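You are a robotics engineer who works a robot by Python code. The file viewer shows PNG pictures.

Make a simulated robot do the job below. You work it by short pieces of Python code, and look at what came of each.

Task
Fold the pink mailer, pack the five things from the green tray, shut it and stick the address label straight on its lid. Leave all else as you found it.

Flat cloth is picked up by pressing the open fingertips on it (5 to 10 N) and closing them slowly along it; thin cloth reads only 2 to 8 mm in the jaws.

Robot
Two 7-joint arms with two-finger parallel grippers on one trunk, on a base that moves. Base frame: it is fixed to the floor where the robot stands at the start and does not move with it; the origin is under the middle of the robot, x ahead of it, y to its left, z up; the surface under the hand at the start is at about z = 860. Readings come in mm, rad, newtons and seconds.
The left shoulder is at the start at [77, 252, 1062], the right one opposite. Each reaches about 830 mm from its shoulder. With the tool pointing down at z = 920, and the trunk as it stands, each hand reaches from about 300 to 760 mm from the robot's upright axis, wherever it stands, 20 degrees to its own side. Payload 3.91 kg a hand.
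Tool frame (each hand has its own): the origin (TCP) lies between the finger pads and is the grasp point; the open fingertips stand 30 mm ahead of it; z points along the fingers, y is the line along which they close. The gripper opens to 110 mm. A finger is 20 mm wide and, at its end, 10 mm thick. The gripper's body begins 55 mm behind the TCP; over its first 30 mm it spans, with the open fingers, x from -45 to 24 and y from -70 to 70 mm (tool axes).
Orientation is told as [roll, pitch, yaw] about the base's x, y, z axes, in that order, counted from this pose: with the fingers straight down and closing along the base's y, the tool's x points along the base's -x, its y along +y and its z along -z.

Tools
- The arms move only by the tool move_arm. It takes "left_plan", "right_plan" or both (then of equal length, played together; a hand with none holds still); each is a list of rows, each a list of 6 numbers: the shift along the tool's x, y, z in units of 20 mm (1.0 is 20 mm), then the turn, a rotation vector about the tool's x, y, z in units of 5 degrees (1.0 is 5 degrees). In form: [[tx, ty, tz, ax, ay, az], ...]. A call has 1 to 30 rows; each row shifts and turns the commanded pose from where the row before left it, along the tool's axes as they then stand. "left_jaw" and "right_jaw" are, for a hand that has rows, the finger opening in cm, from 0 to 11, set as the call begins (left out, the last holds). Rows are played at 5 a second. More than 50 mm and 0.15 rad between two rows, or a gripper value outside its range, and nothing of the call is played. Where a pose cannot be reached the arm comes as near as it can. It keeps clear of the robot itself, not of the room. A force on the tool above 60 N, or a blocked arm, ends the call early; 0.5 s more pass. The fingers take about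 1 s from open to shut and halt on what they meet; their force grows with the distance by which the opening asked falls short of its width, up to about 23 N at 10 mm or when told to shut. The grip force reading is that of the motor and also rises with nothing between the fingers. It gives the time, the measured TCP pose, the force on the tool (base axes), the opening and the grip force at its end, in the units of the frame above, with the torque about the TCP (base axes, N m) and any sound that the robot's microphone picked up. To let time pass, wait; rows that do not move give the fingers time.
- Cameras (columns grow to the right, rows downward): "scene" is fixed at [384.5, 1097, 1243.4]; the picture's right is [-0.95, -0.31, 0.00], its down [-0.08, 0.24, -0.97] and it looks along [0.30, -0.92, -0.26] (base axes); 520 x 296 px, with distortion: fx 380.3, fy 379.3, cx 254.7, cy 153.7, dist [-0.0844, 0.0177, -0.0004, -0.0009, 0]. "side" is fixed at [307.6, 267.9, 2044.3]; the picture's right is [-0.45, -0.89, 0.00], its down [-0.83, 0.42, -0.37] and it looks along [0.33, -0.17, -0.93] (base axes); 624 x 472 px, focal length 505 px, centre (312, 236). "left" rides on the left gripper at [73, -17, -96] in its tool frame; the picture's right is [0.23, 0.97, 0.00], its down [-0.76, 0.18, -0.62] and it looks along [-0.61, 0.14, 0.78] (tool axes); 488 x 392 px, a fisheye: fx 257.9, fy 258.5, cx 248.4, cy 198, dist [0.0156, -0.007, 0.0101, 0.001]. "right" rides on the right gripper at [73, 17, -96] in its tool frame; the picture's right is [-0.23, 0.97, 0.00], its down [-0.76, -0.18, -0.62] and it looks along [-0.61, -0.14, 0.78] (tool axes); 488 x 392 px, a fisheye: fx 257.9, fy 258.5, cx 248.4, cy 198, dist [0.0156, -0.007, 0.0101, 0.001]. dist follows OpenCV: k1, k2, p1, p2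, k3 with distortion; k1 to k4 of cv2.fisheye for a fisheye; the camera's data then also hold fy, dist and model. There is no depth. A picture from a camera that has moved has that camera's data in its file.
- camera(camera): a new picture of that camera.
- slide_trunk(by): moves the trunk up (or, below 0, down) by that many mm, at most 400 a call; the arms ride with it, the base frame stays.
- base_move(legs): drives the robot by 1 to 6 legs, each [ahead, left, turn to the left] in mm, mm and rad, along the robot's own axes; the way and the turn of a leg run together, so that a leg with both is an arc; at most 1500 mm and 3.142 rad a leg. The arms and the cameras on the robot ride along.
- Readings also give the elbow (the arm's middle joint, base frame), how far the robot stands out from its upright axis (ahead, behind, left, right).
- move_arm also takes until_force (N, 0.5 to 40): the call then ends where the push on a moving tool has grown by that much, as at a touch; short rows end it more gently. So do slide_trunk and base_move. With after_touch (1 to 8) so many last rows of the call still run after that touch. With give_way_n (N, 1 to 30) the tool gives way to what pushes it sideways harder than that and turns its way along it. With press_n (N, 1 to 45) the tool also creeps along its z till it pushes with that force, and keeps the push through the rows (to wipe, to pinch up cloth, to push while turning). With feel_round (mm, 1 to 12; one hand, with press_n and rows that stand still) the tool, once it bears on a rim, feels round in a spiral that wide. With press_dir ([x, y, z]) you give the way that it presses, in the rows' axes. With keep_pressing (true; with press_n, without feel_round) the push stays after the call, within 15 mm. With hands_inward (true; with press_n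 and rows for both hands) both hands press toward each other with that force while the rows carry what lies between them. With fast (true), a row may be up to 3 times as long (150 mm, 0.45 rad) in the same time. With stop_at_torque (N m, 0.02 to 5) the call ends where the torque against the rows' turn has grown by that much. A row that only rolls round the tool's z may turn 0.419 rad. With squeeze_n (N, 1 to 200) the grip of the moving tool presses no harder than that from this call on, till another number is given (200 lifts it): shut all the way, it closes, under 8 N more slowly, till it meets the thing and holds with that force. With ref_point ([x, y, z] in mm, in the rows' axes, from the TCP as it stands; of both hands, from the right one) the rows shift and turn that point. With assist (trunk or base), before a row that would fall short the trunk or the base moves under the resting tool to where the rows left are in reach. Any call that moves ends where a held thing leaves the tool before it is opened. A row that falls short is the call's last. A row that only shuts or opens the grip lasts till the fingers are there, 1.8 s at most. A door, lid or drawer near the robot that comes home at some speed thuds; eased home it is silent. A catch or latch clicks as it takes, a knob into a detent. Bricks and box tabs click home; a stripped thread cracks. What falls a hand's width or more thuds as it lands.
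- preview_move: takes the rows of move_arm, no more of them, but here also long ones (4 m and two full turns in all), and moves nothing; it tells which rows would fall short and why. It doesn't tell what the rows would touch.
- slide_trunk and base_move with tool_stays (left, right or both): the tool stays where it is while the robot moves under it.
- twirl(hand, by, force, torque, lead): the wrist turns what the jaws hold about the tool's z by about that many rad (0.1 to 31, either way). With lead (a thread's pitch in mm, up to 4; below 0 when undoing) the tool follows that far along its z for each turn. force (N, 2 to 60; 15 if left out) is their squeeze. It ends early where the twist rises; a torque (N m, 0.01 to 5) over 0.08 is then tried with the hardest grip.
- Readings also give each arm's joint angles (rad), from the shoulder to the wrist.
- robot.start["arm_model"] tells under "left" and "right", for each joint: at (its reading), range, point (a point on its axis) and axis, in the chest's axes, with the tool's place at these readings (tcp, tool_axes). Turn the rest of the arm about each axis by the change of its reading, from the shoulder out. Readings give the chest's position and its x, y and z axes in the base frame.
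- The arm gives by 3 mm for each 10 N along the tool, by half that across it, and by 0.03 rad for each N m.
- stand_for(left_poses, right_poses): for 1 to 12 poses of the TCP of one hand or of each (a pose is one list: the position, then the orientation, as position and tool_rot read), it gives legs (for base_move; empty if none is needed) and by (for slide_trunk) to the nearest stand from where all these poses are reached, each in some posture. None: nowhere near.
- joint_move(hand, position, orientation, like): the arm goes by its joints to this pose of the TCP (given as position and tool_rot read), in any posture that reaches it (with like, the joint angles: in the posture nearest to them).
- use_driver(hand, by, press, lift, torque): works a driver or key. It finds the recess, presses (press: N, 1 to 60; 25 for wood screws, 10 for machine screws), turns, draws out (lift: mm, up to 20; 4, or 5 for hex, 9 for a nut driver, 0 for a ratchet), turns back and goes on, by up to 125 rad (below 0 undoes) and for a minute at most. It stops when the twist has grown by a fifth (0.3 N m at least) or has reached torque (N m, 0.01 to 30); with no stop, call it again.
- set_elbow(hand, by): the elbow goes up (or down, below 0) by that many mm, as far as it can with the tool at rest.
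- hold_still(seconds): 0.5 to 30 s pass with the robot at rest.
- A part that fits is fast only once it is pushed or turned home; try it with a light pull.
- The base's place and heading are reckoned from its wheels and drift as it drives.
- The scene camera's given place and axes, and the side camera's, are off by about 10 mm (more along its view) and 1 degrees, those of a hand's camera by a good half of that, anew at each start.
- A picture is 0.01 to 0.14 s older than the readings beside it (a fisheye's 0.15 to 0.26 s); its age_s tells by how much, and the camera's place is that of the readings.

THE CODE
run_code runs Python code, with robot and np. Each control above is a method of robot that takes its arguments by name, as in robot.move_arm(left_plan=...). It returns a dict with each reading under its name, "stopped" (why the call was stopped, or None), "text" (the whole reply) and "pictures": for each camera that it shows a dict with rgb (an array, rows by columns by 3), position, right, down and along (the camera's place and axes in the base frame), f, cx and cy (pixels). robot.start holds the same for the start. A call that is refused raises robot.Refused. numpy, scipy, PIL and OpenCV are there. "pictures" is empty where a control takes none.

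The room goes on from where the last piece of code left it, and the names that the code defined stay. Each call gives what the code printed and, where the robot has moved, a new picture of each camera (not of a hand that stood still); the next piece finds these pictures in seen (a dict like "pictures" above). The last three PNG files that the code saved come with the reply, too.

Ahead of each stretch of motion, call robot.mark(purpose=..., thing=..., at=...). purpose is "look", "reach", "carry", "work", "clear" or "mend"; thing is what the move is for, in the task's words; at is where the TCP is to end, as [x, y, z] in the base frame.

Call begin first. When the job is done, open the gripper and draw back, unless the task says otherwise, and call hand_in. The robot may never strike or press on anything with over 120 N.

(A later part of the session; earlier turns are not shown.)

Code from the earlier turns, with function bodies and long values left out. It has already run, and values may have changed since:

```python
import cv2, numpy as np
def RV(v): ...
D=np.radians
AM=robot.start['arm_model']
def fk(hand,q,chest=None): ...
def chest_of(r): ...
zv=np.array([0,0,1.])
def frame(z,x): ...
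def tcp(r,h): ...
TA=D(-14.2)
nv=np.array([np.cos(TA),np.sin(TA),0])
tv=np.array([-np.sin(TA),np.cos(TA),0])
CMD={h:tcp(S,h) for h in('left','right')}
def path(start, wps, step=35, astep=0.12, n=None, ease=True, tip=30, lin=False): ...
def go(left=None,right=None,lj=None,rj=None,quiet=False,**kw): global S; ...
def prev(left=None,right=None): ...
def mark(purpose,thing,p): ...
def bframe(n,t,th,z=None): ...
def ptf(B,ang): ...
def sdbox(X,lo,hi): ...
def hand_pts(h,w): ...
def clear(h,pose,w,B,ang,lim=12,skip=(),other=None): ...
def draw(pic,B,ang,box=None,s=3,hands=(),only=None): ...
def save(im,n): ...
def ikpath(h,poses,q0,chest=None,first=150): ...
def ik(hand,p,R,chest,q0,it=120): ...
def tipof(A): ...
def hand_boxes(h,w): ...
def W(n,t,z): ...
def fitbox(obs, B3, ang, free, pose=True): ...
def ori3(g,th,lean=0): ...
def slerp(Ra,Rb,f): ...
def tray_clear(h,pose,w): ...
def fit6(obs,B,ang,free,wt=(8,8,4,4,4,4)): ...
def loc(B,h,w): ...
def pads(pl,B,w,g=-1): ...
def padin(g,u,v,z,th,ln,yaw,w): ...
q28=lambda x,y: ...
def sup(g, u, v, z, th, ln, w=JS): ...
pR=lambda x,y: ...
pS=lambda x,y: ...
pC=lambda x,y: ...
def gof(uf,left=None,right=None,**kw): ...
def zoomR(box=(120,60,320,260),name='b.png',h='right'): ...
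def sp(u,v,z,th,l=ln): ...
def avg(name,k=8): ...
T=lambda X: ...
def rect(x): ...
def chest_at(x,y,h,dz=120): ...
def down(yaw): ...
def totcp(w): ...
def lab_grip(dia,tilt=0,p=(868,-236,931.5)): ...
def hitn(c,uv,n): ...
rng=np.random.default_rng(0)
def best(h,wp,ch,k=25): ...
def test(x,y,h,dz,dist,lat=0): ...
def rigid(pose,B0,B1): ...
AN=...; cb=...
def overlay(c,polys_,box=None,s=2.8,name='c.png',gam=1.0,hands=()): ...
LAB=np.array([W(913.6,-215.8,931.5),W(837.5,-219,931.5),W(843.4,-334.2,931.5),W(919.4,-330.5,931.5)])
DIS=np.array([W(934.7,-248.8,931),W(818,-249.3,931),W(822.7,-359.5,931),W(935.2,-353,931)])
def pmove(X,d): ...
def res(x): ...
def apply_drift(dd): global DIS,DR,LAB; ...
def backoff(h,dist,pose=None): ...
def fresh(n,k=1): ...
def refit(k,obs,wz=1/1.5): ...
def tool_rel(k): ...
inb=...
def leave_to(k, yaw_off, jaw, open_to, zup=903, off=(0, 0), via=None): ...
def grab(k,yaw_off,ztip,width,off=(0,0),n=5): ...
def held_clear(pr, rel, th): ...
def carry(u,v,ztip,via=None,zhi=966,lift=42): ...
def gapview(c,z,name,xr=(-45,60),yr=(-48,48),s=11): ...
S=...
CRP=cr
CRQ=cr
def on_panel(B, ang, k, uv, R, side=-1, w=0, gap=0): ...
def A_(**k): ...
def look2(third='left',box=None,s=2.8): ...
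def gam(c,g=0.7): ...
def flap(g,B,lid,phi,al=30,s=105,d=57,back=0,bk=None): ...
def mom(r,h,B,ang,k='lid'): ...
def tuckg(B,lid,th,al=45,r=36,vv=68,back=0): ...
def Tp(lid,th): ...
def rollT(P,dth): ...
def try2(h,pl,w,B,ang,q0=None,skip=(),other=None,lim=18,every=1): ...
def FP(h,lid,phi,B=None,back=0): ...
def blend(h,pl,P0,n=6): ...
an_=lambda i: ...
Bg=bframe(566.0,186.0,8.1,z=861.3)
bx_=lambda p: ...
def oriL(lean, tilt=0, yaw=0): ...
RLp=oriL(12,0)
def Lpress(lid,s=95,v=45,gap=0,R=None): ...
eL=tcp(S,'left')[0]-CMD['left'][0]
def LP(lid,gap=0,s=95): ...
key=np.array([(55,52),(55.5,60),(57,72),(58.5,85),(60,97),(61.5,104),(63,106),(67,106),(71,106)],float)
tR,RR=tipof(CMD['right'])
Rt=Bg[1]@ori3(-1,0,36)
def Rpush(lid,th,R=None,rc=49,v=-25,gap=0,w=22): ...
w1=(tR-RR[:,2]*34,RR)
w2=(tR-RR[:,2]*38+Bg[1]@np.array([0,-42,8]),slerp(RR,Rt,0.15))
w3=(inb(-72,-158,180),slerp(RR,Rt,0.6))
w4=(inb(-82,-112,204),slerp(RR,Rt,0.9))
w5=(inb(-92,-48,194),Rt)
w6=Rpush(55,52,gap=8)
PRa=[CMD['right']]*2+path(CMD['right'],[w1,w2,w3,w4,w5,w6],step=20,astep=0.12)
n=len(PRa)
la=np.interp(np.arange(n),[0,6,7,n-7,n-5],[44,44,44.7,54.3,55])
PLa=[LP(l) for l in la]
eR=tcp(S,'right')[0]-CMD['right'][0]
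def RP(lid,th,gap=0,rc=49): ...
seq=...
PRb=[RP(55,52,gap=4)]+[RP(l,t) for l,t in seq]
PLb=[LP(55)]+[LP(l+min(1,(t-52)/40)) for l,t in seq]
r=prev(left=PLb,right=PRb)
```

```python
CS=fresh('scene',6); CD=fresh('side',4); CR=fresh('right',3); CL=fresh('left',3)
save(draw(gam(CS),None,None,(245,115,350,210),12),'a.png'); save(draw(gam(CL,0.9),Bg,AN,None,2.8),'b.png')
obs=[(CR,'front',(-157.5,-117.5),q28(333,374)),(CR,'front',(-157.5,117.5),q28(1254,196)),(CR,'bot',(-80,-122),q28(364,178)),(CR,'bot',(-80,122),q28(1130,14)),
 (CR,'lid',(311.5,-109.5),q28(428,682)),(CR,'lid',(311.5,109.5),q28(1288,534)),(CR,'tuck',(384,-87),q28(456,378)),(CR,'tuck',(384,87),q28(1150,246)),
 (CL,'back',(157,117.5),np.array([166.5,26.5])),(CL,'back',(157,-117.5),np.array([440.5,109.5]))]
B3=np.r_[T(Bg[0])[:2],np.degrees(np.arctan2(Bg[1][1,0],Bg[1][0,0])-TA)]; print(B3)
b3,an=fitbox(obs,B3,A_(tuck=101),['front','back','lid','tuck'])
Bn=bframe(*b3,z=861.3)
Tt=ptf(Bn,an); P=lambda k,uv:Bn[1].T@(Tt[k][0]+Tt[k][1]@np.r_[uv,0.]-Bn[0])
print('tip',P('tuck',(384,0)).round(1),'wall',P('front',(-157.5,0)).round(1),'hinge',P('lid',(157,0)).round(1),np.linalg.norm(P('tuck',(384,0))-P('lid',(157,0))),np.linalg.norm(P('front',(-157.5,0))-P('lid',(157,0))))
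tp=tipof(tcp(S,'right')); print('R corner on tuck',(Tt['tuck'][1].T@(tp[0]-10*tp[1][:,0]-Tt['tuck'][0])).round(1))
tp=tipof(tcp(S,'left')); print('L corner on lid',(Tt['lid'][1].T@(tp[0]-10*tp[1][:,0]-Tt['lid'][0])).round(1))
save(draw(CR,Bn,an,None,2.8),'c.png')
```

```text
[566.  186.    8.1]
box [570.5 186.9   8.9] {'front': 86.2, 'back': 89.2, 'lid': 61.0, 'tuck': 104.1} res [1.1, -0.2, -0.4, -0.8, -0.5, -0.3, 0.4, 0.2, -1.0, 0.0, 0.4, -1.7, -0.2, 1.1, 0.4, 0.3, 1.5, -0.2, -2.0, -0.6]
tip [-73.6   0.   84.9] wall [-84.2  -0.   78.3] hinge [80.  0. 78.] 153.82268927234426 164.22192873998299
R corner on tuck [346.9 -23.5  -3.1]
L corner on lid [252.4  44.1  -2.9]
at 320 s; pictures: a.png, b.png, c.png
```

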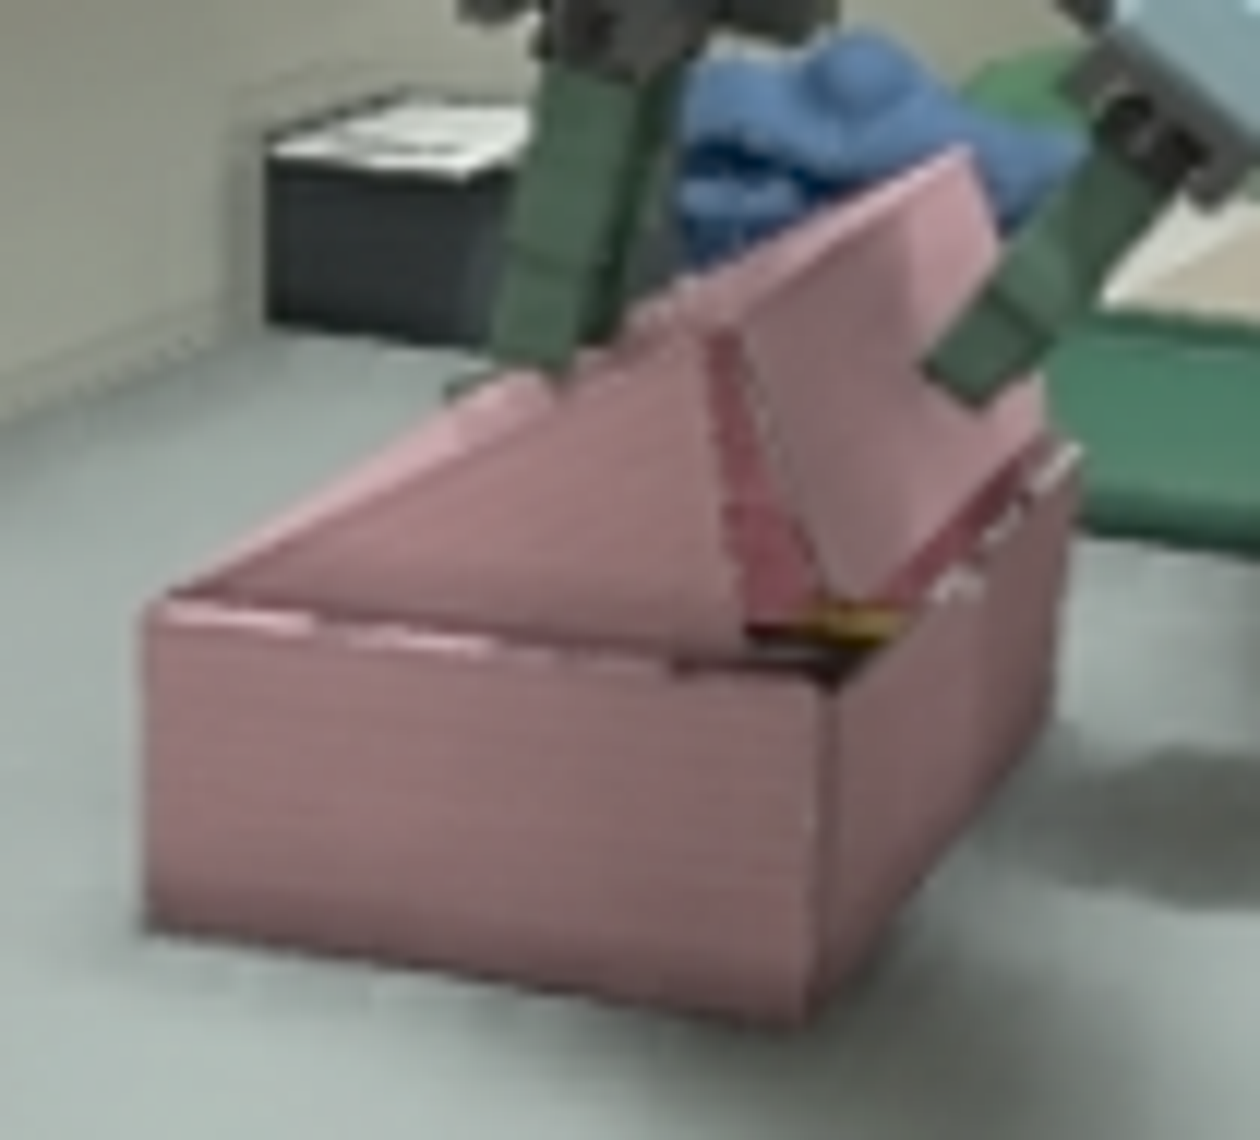

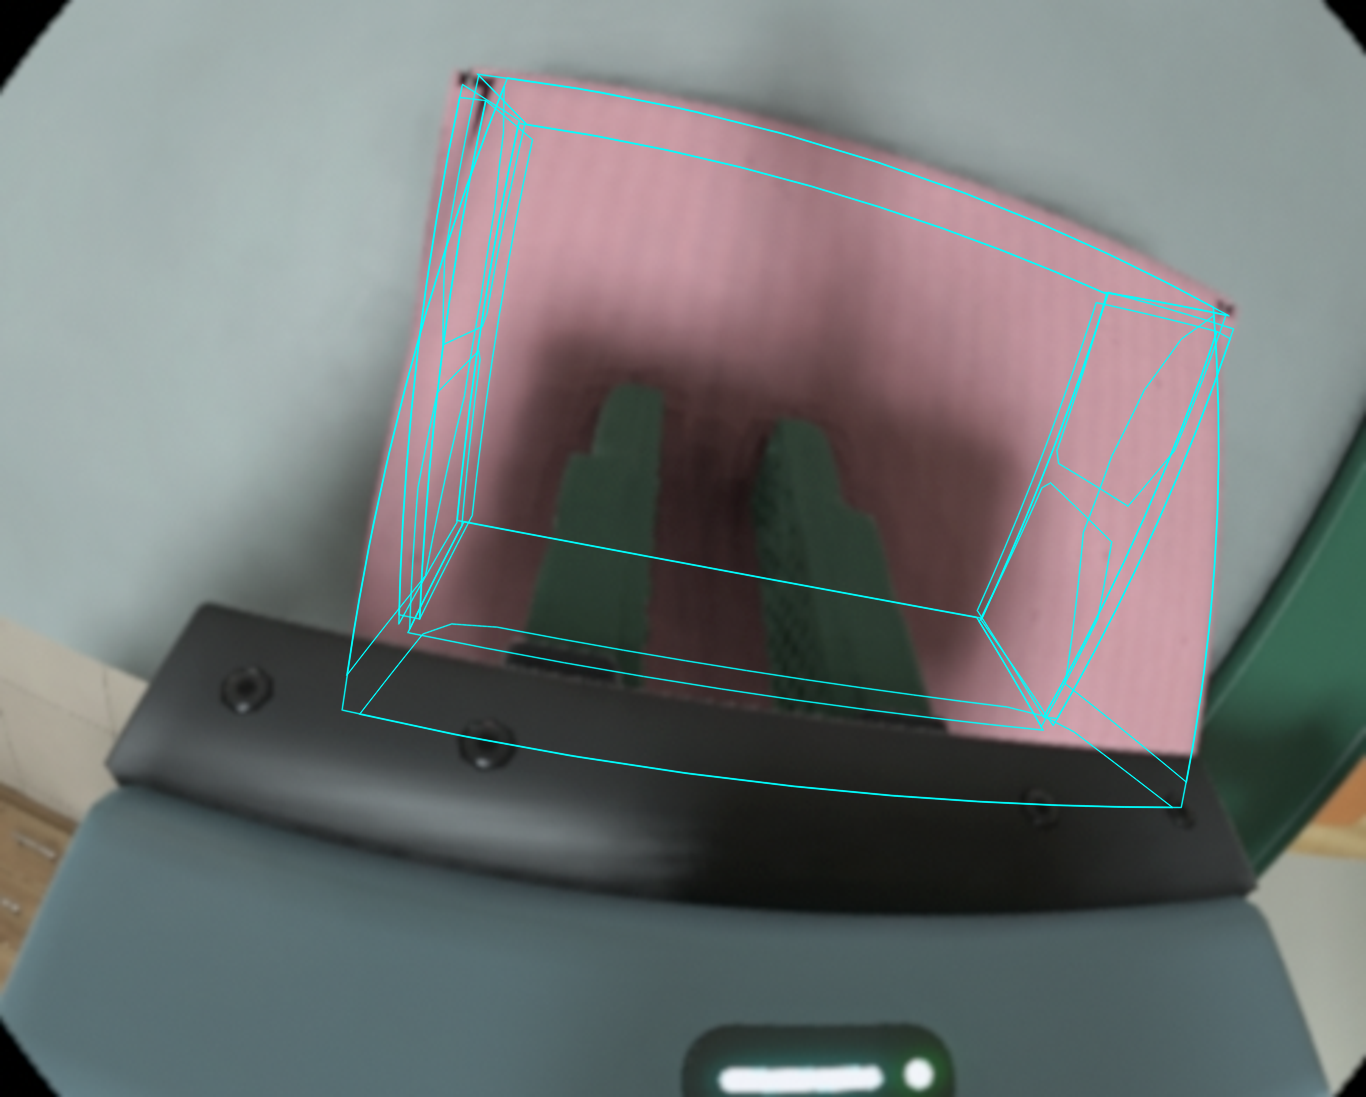

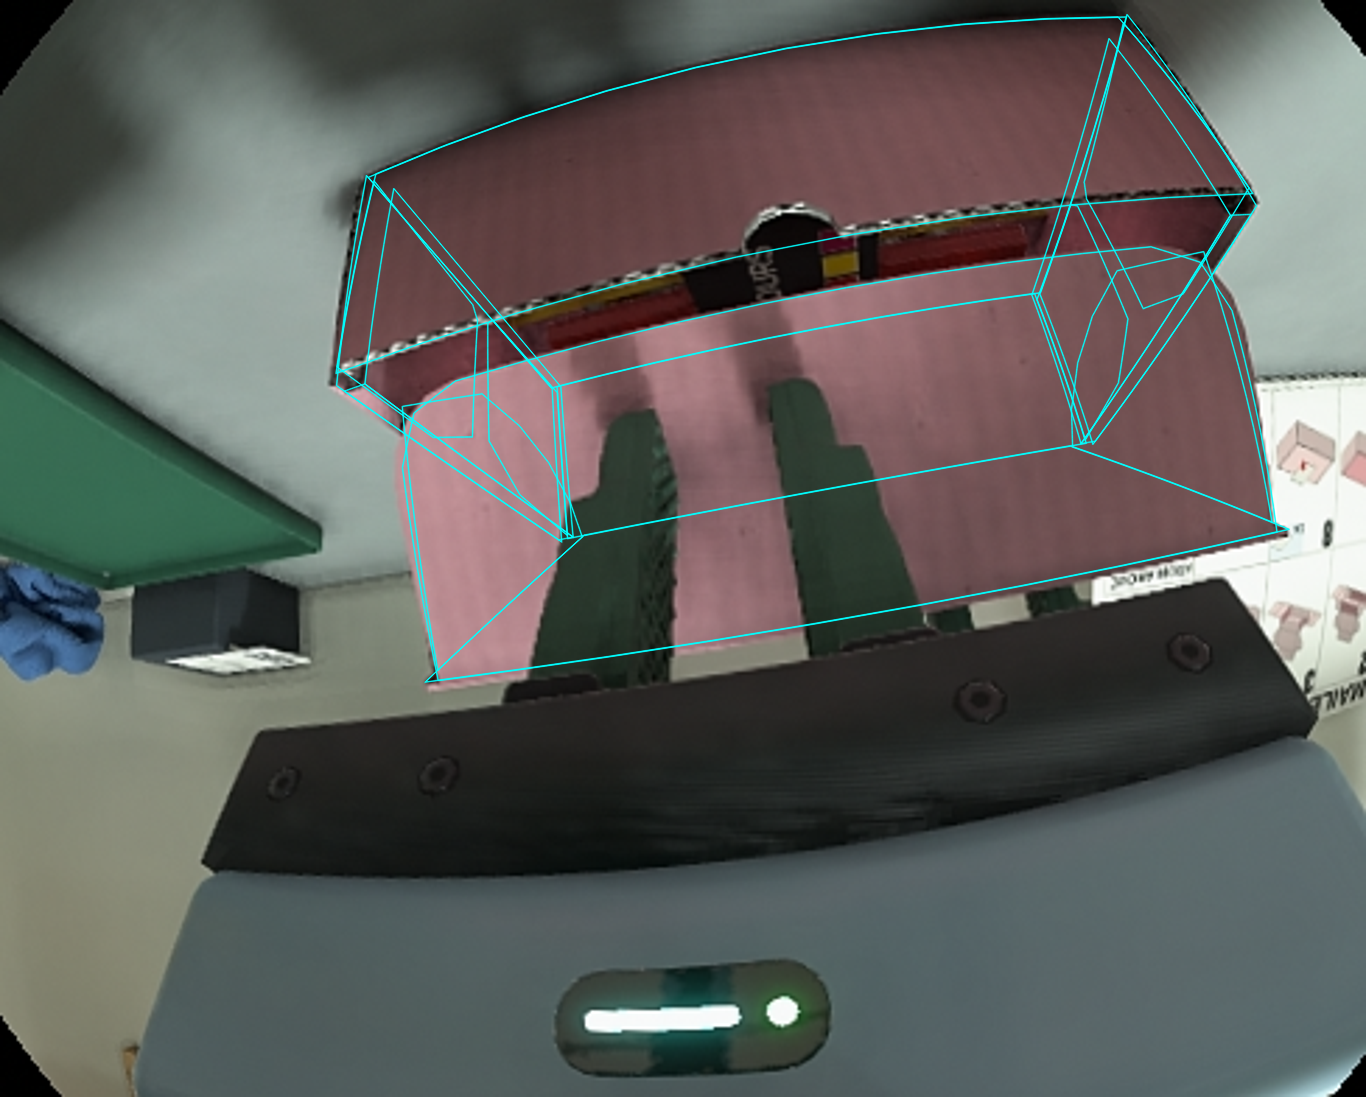

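```python
seq=[(62.2,107.3),(63.5,107.6),(65,107.8),(66.6,107.8),(68.2,107.6),(69.6,107.3),(70.6,107),(71,107),(71,107),(71,107)]
PRc=[RP(l,t) for l,t in seq]; PLc=[LP(l+1) for l,t in seq]
mark('work','lid of the pink mailer',PLc[-1][0])
go(left=PLc,right=PRc)
print(S['left_mean force'],S['right_mean force'])
Bg_p=Bg; AN_p=dict(AN); 
an.update(lid=70.3,tuck=104)
save(draw(fresh('scene',3),Bn,an,cb,7),'a.png'); save(draw(fresh('right',2),Bn,an,None,2.8),'c.png')
```

```text
left off plan [ 0.1 -0.1  2.4] 0.36
right off plan [-1.1  0.3 -1.8] 0.66
t 322.3 stopped None
  left [ 597.    85.6 1006.6] [  0.2  12.3 173.9] F [2.5, 0.9, 2.9] T [-0.03, -0.07, 0.02] w 21.7 g 0.1 q [ 2.34  0.24 -1.73  1.36 -1.48  1.42  0.99]
  right [501.   27.7 977.5] [ -0.6 -36.2  -6.2] F [-5.3, -1.6, -0.2] T [-0.04, 0.08, 0.03] w 21.6 g 0.0 q [ 2.24  0.26 -1.68  1.97  1.09 -1.62  1.83]
  > left joints allow a turn about the tool's z of: [3.84, -1.92]
  > right joints allow a turn about the tool's z of: [1.396, -5.061]
  > stops so far: 1
[2.99, 0.6, 3.35] [-4.5, -1.39, -0.3]
at 322 s; pictures: scene, right, left, side, a.png, c.png
```

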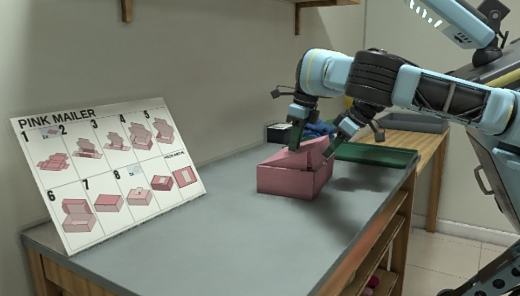

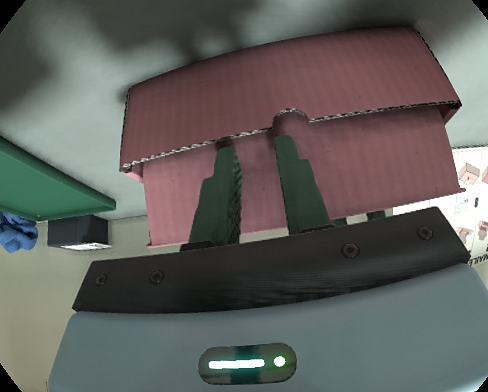

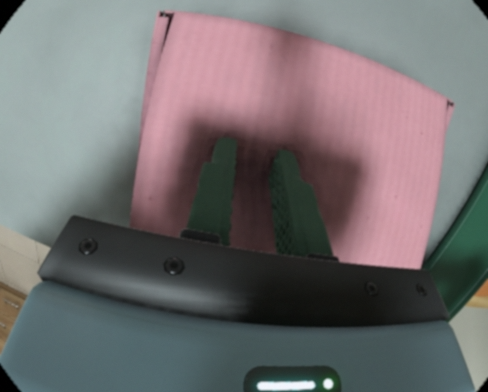

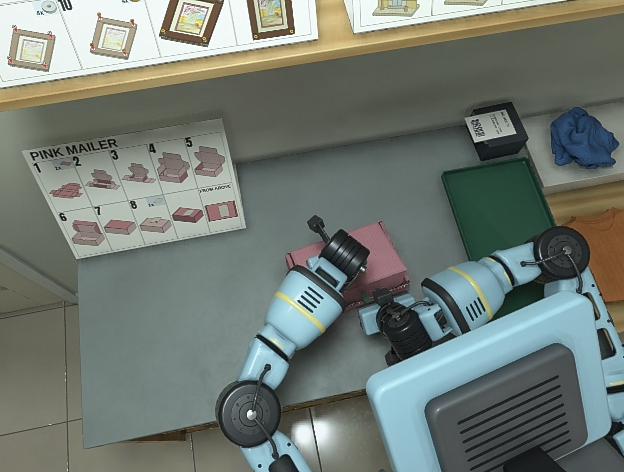

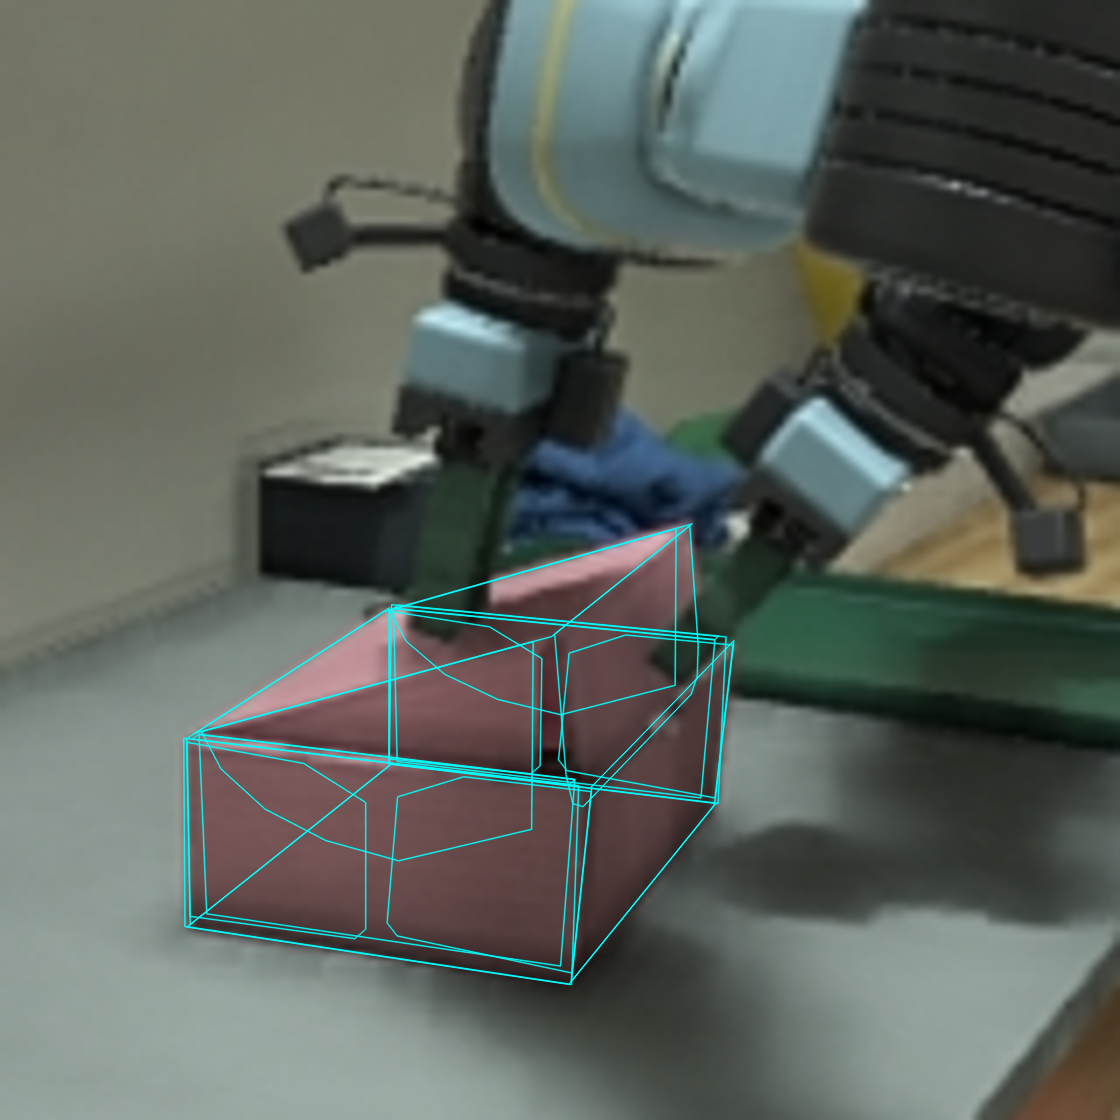

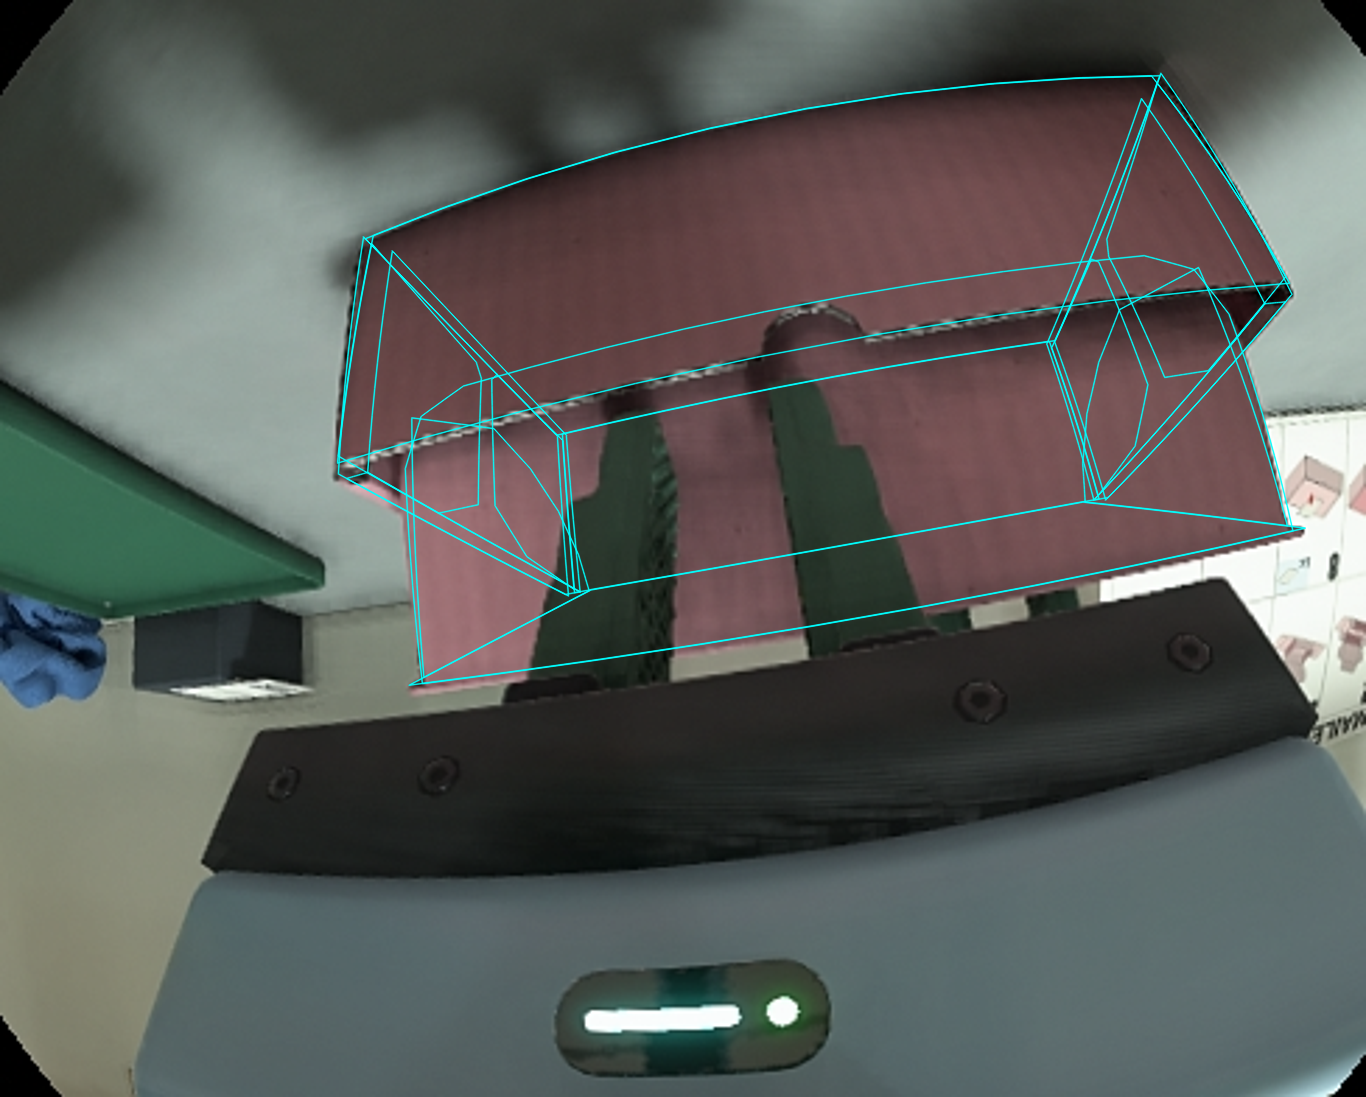

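```python
Bg=Bn; BK=an['back']; AN.update(an)
print([T(p).round(1) for p in LAB]); print([T(p).round(1) for p in DIS])
print([np.round(AM['right']['range'],2).tolist()])
print(S['text'][-420:])
for nm,c in(('a.png',CRP),('b.png',CRQ)): overlay(c,[np.array(LAB),np.array(DIS)],None,2.8,nm)
```

```text
[array([ 914. , -203.9,  931.5]), array([ 837.9, -207.9,  931.5]), array([ 845. , -323.1,  931.5]), array([ 921. , -318.6,  931.5])]
[array([ 935.4, -236.7,  931. ]), array([ 818.7, -238.4,  931. ]), array([ 824.6, -348.6,  931. ]), array([ 937. , -340.9,  931. ])]
[[[-1.15, 2.97], [-0.4, 2.57], [-2.57, 2.57], [0.03, 2.51], [-2.86, 2.86], [-2.01, 2.01], [-3.0, 3.0]]]
00.1, -265.5, 1164.4]
left joints allow a turn about the tool's z of: [3.84, -1.92]
right joints allow a turn about the tool's z of: [1.396, -5.061]
trunk travel left (down, up): [-373.0, 142.0]
robot x, y, heading: [0.7, 37.5, 0.01]
stands out: [671.0, 300.0, 372.0, 369.0]
chest position: [53.2, 41.2, 1120.9]
chest axes: [[0.8753, 0.0124, -0.4833], [-0.0141, 0.9999, 0.0001], [0.4833, 0.0067, 0.8754]]
stops so far: 1
at 322 s; pictures: a.png, b.png
```

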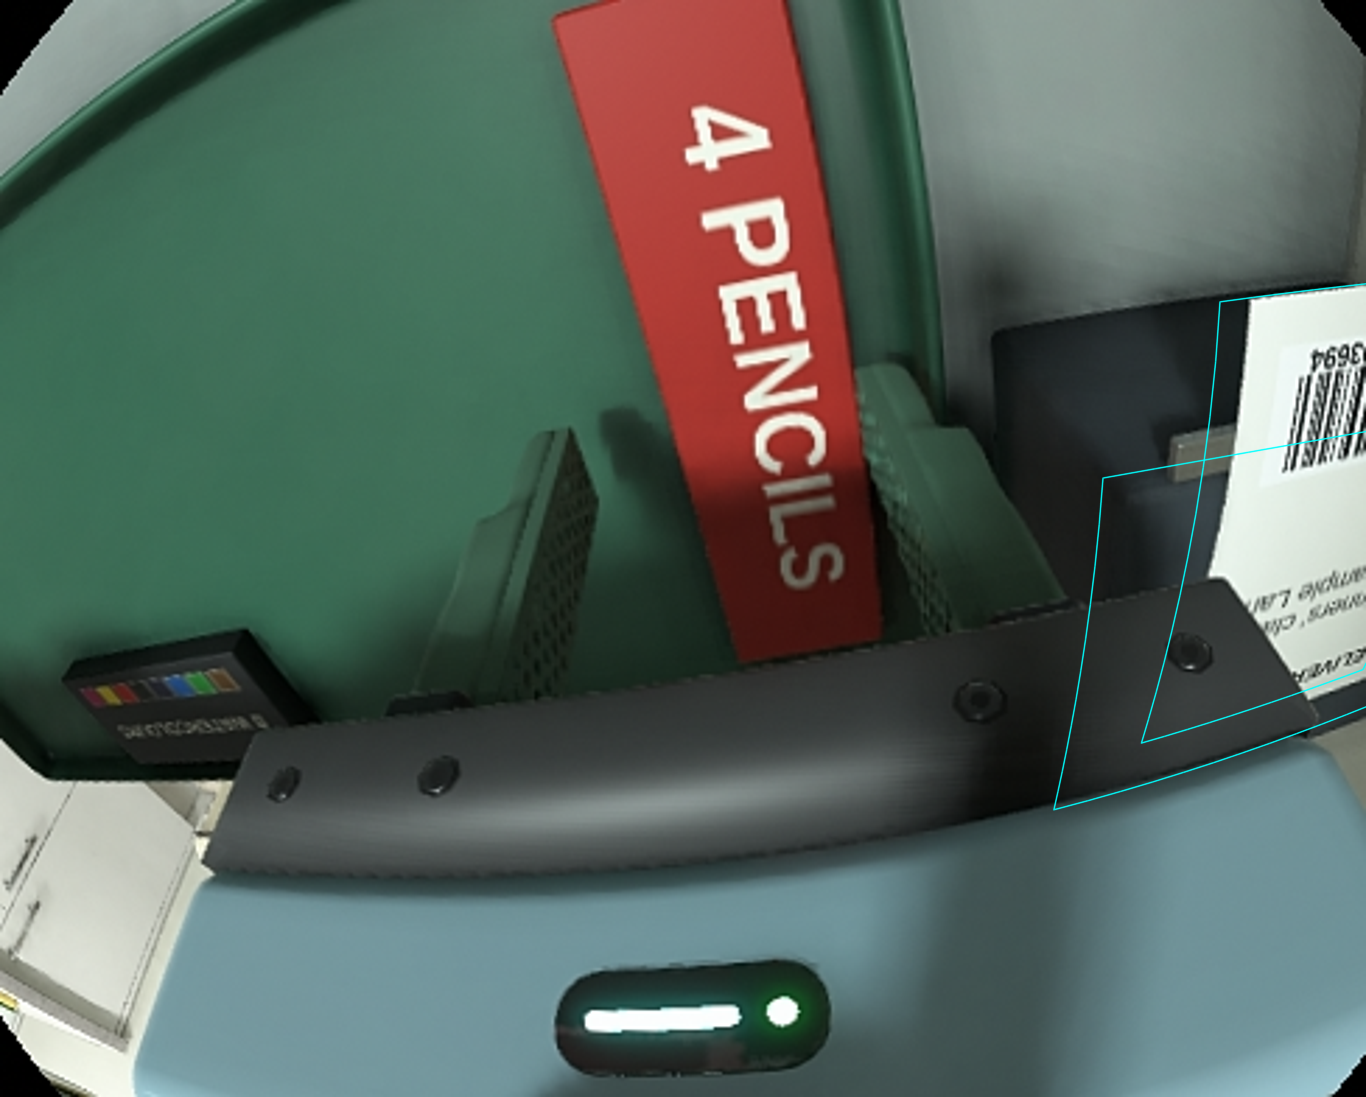

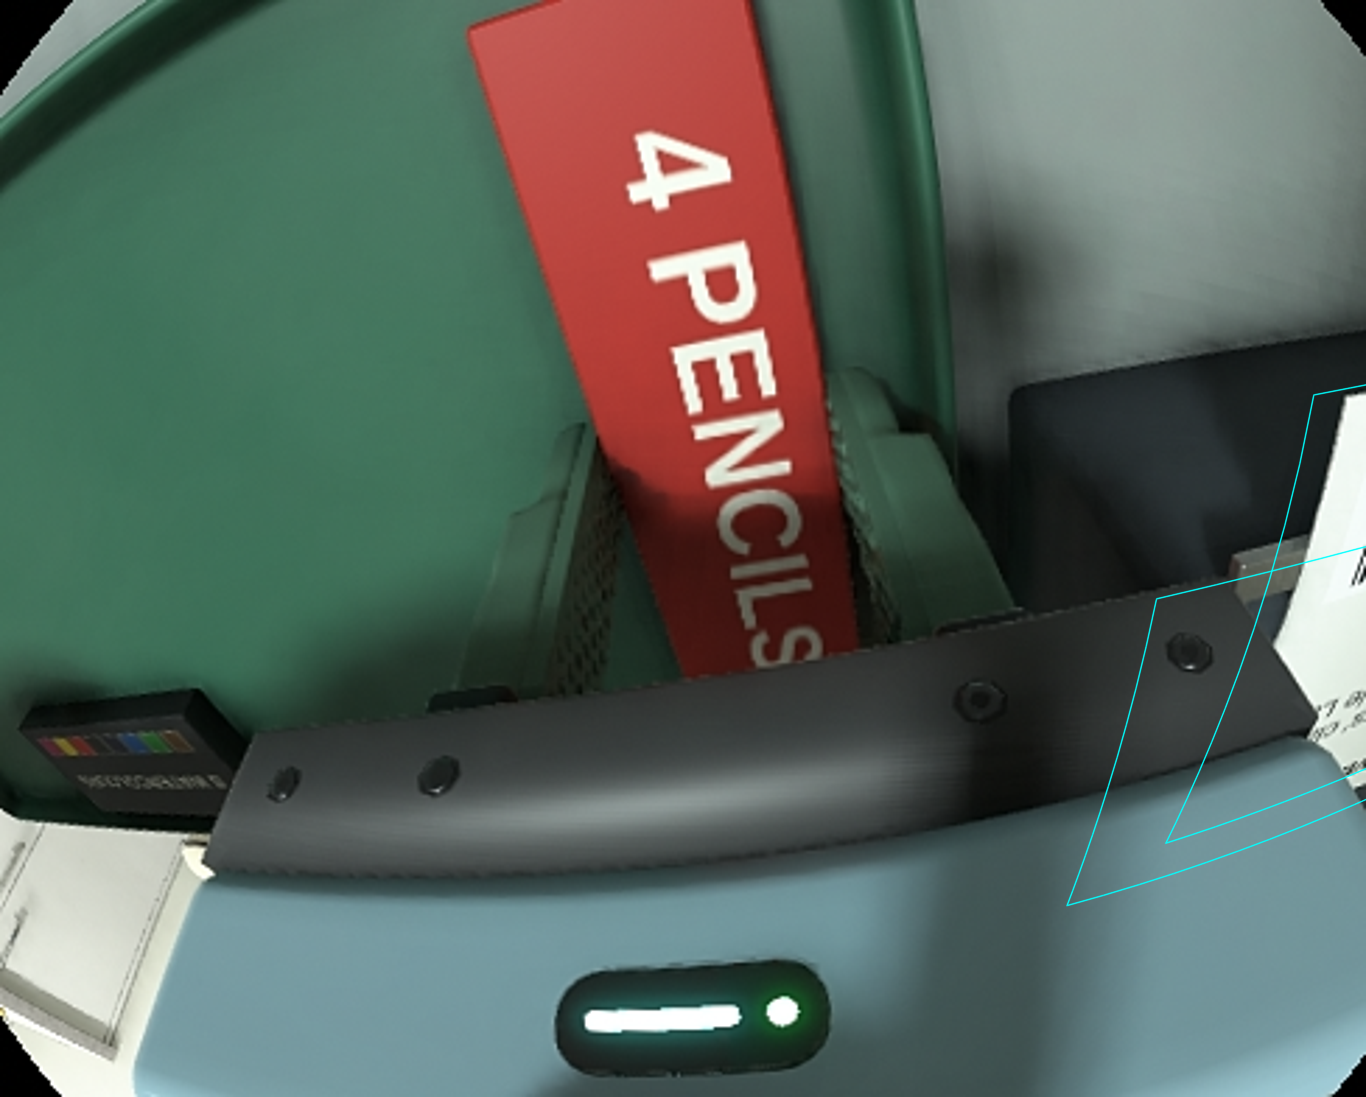

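```python
def Tn(X): X=np.atleast_2d(X); return np.c_[X@nv,X@tv,X[:,2]]
OBS={'table':([311,-400,700],[937,900,860]),'trayL':([322,-126,860],[803,-120,880]),'trayR':([322,-366,860],[803,-360,880]),'trayF':([797,-366,860],[803,-120,880]),'trayN':([322,-366,860],[328,-120,880]),'tray':([322,-366,860],[803,-120,866]),
     'disp':([821,-349,860],[937,-238,930]),'wall':([937,-900,0],[1200,900,2000])}
def obs_d(X,rad=0,box=True,skip=()):
    Y=Tn(X); o={k:(sdbox(Y,np.array(lo,float),np.array(hi,float))-rad).min() for k,(lo,hi) in OBS.items() if k not in skip}
    if box and 'box' not in skip: o['box']=(sdbox((X-Bg[0])@Bg[1],np.array([-85,-122,-1.]),np.array([84,122,81.]))-rad).min()
    k=min(o,key=o.get); return round(float(o[k])),k
def arm_clear(h,q,ch,w=10,skip=()):
    Tt,Rt,pts,ax=fk(h,q,ch); s=np.linspace(0,1,9)[:,None]; o=[]
    o.append(obs_d(pts[3]+(s-.5)*50*ax[3],55)+('elbow',))
    o.append(obs_d(pts[4]+s*(pts[5]-pts[4])*0.68,62)+('fore',))
    o.append(obs_d(pts[5]+(s-.5)*40*ax[5],48)+('wristj',))
    for k,X in hand_pts(h,w).items():
        if k=='body': X=X*np.array([1,57/70,1])
        if k[0] in 'fF' : o.append(obs_d(Tt+X@Rt.T,skip=('disp',)+tuple(skip))+(k,))
        elif k in('wrist','neck'): o.append(obs_d(Tt+np.linspace(hand_boxes(h,w)[k][0][2],hand_boxes(h,w)[k][1][2],5)[:,None]*Rt[:,2],{'wrist':46,'neck':38}[k])+(k,))
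        else: o.append(obs_d(Tt+X@Rt.T)+(k,))
    return sorted(o)[:3]
def sols(h,pose,ch,k=14):
    rg=np.array(AM[h]['range']); o=[]
    for i in range(k):
        q,e,er,mg,el=ik(h,pose[0],pose[1],ch,rg[:,0]+(rg[:,1]-rg[:,0])*rng.random(7),it=90)
        if e+er<1.5 and not any(np.abs(q-x[1]).max()<0.35 for x in o): o.append((mg,q,el))
    return sorted(o,key=lambda x:-x[0])
print(chest_at(.7,37.5,.01,44)[0].round(),chest_of(S)[0])
for dz in (44,-20,-60,-110):
    ch=chest_at(.7,37.5,.01,dz)
    for dia in (25,35,45):
        ss=sols('right',totcp([lab_grip(dia,0,(872,-232,931.5))])[0],ch,10)
        for mg,q,el in ss[:2]: print(dz,dia,round(mg,2),q.round(1),T(el).round(),arm_clear('right',q,ch))
        if not ss: print(dz,dia,'none')
```

```text
[  48.   38. 1117.] [  53.2   41.2 1120.9]
44 25 none
44 35 none
44 45 0.5 [ 1.7  0.3 -1.4  0.5 -0.3 -1.3  0.2] [ 438. -185. 1008.] [(0, 'trayL', 'body'), (3, 'trayL', 'wristj'), (6, 'trayL', 'fore')]
44 45 0.5 [ 1.6  0.2 -0.6  0.5 -1.  -1.1  0.1] [ 424. -167.  974.] [(-4, 'trayL', 'fore'), (0, 'trayL', 'body'), (4, 'table', 'wristj')]
-20 25 none
-20 35 0.48 [ 1.8  0.2 -0.7  0.5 -0.9 -1.4 -0. ] [ 454. -151.  945.] [(-17, 'trayL', 'fore'), (-6, 'trayL', 'elbow'), (-2, 'trayL', 'body')]
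-20 35 0.46 [ 1.7  0.1 -0.1  0.5 -1.5 -1.2 -0.1] [ 445. -122.  932.] [(-25, 'trayL', 'fore'), (-3, 'trayL', 'elbow'), (-2, 'trayL', 'body')]
-20 45 0.55 [ 2.   0.5 -1.5  0.9 -0.1 -1.5  0.1] [ 459. -241.  978.] [(-1, 'trayL', 'fore'), (0, 'trayL', 'body'), (4, 'table', 'wristj')]
-20 45 0.22 [ 1.6 -0.   0.3  0.9  1.5  0.9  2.8] [ 414. -104.  875.] [(-57, 'trayL', 'elbow'), (-48, 'table', 'fore'), (0, 'trayL', 'body')]
-60 25 none
-60 35 0.49 [ 1.8  0.1 -0.1  0.7 -1.3 -1.2 -0.3] [ 452. -129.  876.] [(-58, 'trayL', 'elbow'), (-48, 'table', 'fore'), (-2, 'trayL', 'body')]
-60 35 0.45 [ 2.1  0.4 -1.4  0.7 -0.2 -1.6  0. ] [ 476. -201.  952.] [(-4, 'trayL', 'fore'), (-2, 'trayL', 'body'), (4, 'table', 'wristj')]
-60 45 0.62 [ 1.6  0.2 -0.2  1.  -1.  -1.2 -0.4] [ 438. -172.  837.] [(-86, 'table', 'elbow'), (-72, 'table', 'fore'), (0, 'trayL', 'body')]
-60 45 0.37 [1.6 0.  0.1 1.  1.8 1.  2.6] [ 429. -126.  830.] [(-85, 'table', 'elbow'), (-78, 'table', 'fore'), (0, 'trayL', 'body')]
-110 25 0.41 [ 2.1  0.1 -0.1  0.4 -1.4 -1.4 -0.2] [ 482. -109.  898.] [(-35, 'trayL', 'elbow'), (-33, 'table', 'fore'), (-2, 'trayF', 'body')]
-110 25 0.41 [ 2.1  0.2 -0.8  0.4 -0.7 -1.5 -0.1] [ 488. -133.  912.] [(-42, 'trayL', 'elbow'), (-36, 'trayL', 'fore'), (-2, 'trayF', 'body')]
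-110 35 0.39 [ 1.9 -0.   0.1  0.9 -1.5 -1.2 -0.5] [ 460. -102.  825.] [(-92, 'table', 'elbow'), (-81, 'table', 'fore'), (-2, 'trayL', 'body')]
-110 35 0.36 [ 2.2  0.5 -1.5  0.9 -0.1 -1.6 -0. ] [ 490. -224.  927.] [(-19, 'tray', 'elbow'), (-14, 'trayL', 'fore'), (-2, 'trayL', 'body')]
-110 45 0.46 [ 1.7  0.1  0.1  1.2 -1.2 -1.1 -0.7] [ 448. -124.  788.] [(-128, 'table', 'elbow'), (-105, 'table', 'fore'), (0, 'trayL', 'body')]
-110 45 0.44 [ 2.2  0.6 -1.3  1.2 -0.2 -1.6 -0.1] [ 478. -271.  909.] [(-37, 'tray', 'elbow'), (-17, 'trayL', 'fore'), (0, 'trayL', 'body')]
at 322 s; pictures: none, as the robot has not moved
```

```python
def lab_grip2(dia,tilt=0,camside=1,p=(868,-221,931.5),back=0):
    z=np.cos(D(tilt))*(-tv*np.cos(D(dia))+nv*np.sin(D(dia)))-zv*np.sin(D(tilt)); x=camside*(nv*np.cos(D(dia))+tv*np.sin(D(dia)))
    return (W(*p)-back*z,frame(z,x))
ch=chest_of(S); tR,RR=tipof(CMD['right'])
def place_guess(dia,camside,sl=15):
    f=Bg[1]@np.array([np.cos(D(dia)),np.sin(D(dia)),0]); x=camside*np.cross(zv,f); Q=RV(Bg[1][:,1]*D(sl))
    return (inb(-40,-38,80+95*np.sin(D(sl))),Q@frame(f,x))
for dia,tilt in ((90,5),(75,5),(60,5)):
  for cs in (1,-1):
    g=lab_grip2(dia,tilt,cs); pre=lab_grip2(dia,tilt,cs,back=70); pg=place_guess(dia,cs)
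    wps=[(inb(-110,-50,135),RR),(W(600,-80,1040),slerp(RR,g[1],0.5)),(pre[0]+[0,0,40]-30*g[1][:,2],g[1]),pre,g]
    pl=path(CMD['right'],wps,step=30,astep=0.12); os_=ikpath('right',pl,S['right_joint angles'],first=5)
    o=os_[-1]; print(dia,cs,len(pl),'pick',o[0].round(1),round(max(x[1] for x in os_),1),round(min(x[2] for x in os_),2),T(o[3]).round(),arm_clear('right',o[0],ch))
    wps=[(g[0]+tv*40+zv*30,g[1]),(W(700,-40,1030),slerp(g[1],pg[1],0.4)),(pg[0]+[0,0,40],pg[1]),pg]
    pl=path(pl[-1],wps,step=30,astep=0.12); os_=ikpath('right',pl,o[0],first=5)
    o=os_[-1]; print('      place',o[0].round(1),round(max(x[1] for x in os_),1),round(min(x[2] for x in os_),2),T(o[3]).round(),arm_clear('right',o[0],ch))
```

```text
90 1 25 pick [ 1.1  0.3  0.1  1.3  0.1 -0.4  1.7] 0.0 0.11 [ 351. -231.  870.] [(-55, 'tray', 'elbow'), (-51, 'tray', 'fore'), (16, 'tray', 'body')]
      place [ 1.1  0.4 -0.4  1.6  1.9 -1.1  0.8] 0.0 0.54 [ 334. -239.  857.] [(-69, 'table', 'elbow'), (-52, 'tray', 'fore'), (1, 'box', 'body')]
90 -1 25 pick [ 1.5  0.9 -1.1  1.3 -0.4 -0.6  0.1] 0.0 0.22 [ 381. -367.  998.] [(16, 'tray', 'body'), (17, 'tray', 'wristj'), (31, 'tray', 'fore')]
      place [ 1.7  0.8 -1.5  1.6 -0.   0.6 -0. ] 0.0 0.54 [ 411. -332. 1023.] [(1, 'box', 'body'), (2, 'box', 'F+'), (6, 'box', 'blk')]
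75 1 26 pick [ 1.2  0.1  0.2  1.2 -0.6 -0.5  2.1] 0.0 0.1 [ 357. -166.  873.] [(-49, 'tray', 'elbow'), (-49, 'tray', 'fore'), (10, 'trayF', 'body')]
      place [ 1.   0.5 -0.4  1.9  1.6 -0.8  1.1] 0.0 0.38 [ 318. -276.  854.] [(-61, 'table', 'elbow'), (-47, 'tray', 'fore'), (-3, 'box', 'body')]
75 -1 25 pick [ 1.5  0.8 -1.2  1.2 -0.3 -0.9  0.1] 0.0 0.21 [ 400. -331.  991.] [(8, 'trayF', 'body'), (16, 'trayL', 'wristj'), (28, 'trayF', 'blk')]
      place [ 1.9  0.9 -1.7  1.9  0.5  0.2 -0.5] 0.0 0.38 [ 407. -354. 1055.] [(-1, 'box', 'body'), (3, 'box', 'F+'), (7, 'box', 'f+')]
60 1 27 pick [ 1.3  0.1  0.1  1.1 -1.1 -0.7  2.6] 0.0 0.1 [ 377. -148.  896.] [(-45, 'trayL', 'fore'), (-38, 'trayL', 'elbow'), (2, 'trayF', 'body')]
      place [ 0.9  0.5 -0.5  2.1  1.  -0.7  1.5] 0.0 0.27 [ 301. -277.  843.] [(-56, 'table', 'elbow'), (-50, 'tray', 'fore'), (-2, 'box', 'body')]
60 -1 25 pick [ 1.6  0.6 -1.2  1.1 -0.3 -1.2  0.1] 0.0 0.16 [ 421. -278.  990.] [(2, 'trayF', 'body'), (4, 'trayL', 'wristj'), (19, 'trayL', 'fore')]
      place [ 1.4  0.8 -1.1  2.1  0.6 -0.3 -0.8] 0.0 0.27 [ 374. -357.  970.] [(0, 'box', 'body'), (5, 'box', 'F+'), (7, 'box', 'f+')]
at 322 s; pictures: none, as the robot has not moved
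```

```python
gL=lab_grip2(90,2,-1,p=(862,-216,931.5))
Rmid=slerp(RR,gL[1],0.3)
wps=[(tR+Bg[1]@np.array([-16,-2,8]),RR),(tR+Bg[1]@np.array([-26,-30,45]),slerp(RR,gL[1],0.08)),(W(560,-10,1045),Rmid)]
PRd=path(CMD['right'],wps,step=22,astep=0.12); n=len(PRd); print(n)
# left: go on along the lid's arc in the refit model
tp=tipof(tcp(S,'left')); Tt=ptf(Bg,A_(lid=70.3)); qL=Tt['lid'][1].T@(tp[0]-10*tp[1][:,0]-Tt['lid'][0]); print(qL.round(1))
cL0=CMD['left'][0]-(Tt['lid'][0]+Tt['lid'][1]@qL)
def LP2(lid):
    p,R=ptf(Bg,A_(lid=lid))['lid']; return (p+R@qL+cL0,CMD['left'][1])
la=np.interp(np.arange(n),[0,2,3,n-2,n-1],[70.3,70.3,71.3,86,87])
PLd=[LP2(l) for l in la]
os_=ikpath('right',PRd,S['right_joint angles'],first=5)
for i in range(0,n,2): print(i,os_[i][0].round(1),round(os_[i][2],2),T(os_[i][3]).round(),clear('right',PRd[i],22,Bg,A_(lid=la[i],tuck=97),lim=20,other=('left',PLd[i],22))[:2])
r=prev(left=PLd,right=PRd)
if 'every row' in r['text']:
    mark('work','lid of the pink mailer',LP2(91)[0])
    go(left=PLd,right=PRd); AN.update(lid=87,tuck=88); print(S['right_elbow'])
    look2('left')
```

```text
13
[253.3  43.9  -2.4]
0 [ 2.3  0.3 -1.7  2.   1.1 -1.6  1.8] 0.38 [ 452. -162. 1167.] [(5, 'tuck', 'f+'), (5, 'tuck', 'f-')]
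2 [ 2.4  0.3 -1.7  2.1  1.2 -1.6  1.9] 0.39 [ 443. -164. 1208.] []
4 [ 2.5  0.3 -1.7  2.1  1.2 -1.7  1.8] 0.35 [ 436. -184. 1231.] []
6 [ 2.5  0.4 -1.7  2.2  1.2 -1.7  1.7] 0.32 [ 431. -208. 1239.] []
8 [ 2.5  0.5 -1.7  2.2  1.2 -1.7  1.5] 0.29 [ 428. -240. 1238.] []
10 [ 2.5  0.6 -1.7  2.2  1.1 -1.7  1.4] 0.28 [ 425. -276. 1225.] []
12 [ 2.5  0.7 -1.7  2.2  1.  -1.7  1.2] 0.27 [ 423. -297. 1210.] []
every row is in reach
left off plan [ 1.1 -0.5  1.2] 0.17
right off plan [-1.6  0.5 -2. ] 0.78
t 325.4 stopped None
  left [591.3  85.6 978.2] [ -0.1  12.1 173.8] F [-0.1, -0.2, 3.4] T [-0.05, -0.04, 0.01] w 21.9 g 0.0 q [ 2.32  0.26 -1.74  1.41 -1.51  1.38  1.03]
  right [ 517.5 -138.1 1062.3] [-34.8 -39.2  26.3] F [0.6, 1.2, 0.3] T [-0.02, -0.02, 0.0] w 21.9 g 0.2 q [ 2.56  0.65 -1.83  2.22  1.07 -1.68  1.3 ]
  > left joints allow a turn about the tool's z of: [4.014, -1.92]
  > right joints allow a turn about the tool's z of: [1.92, -4.363]
  > stops so far: 1
[331.1, -387.2, 1231.6]
at 325 s; pictures: scene, right, left, side, a.png, b.png, c.png
```

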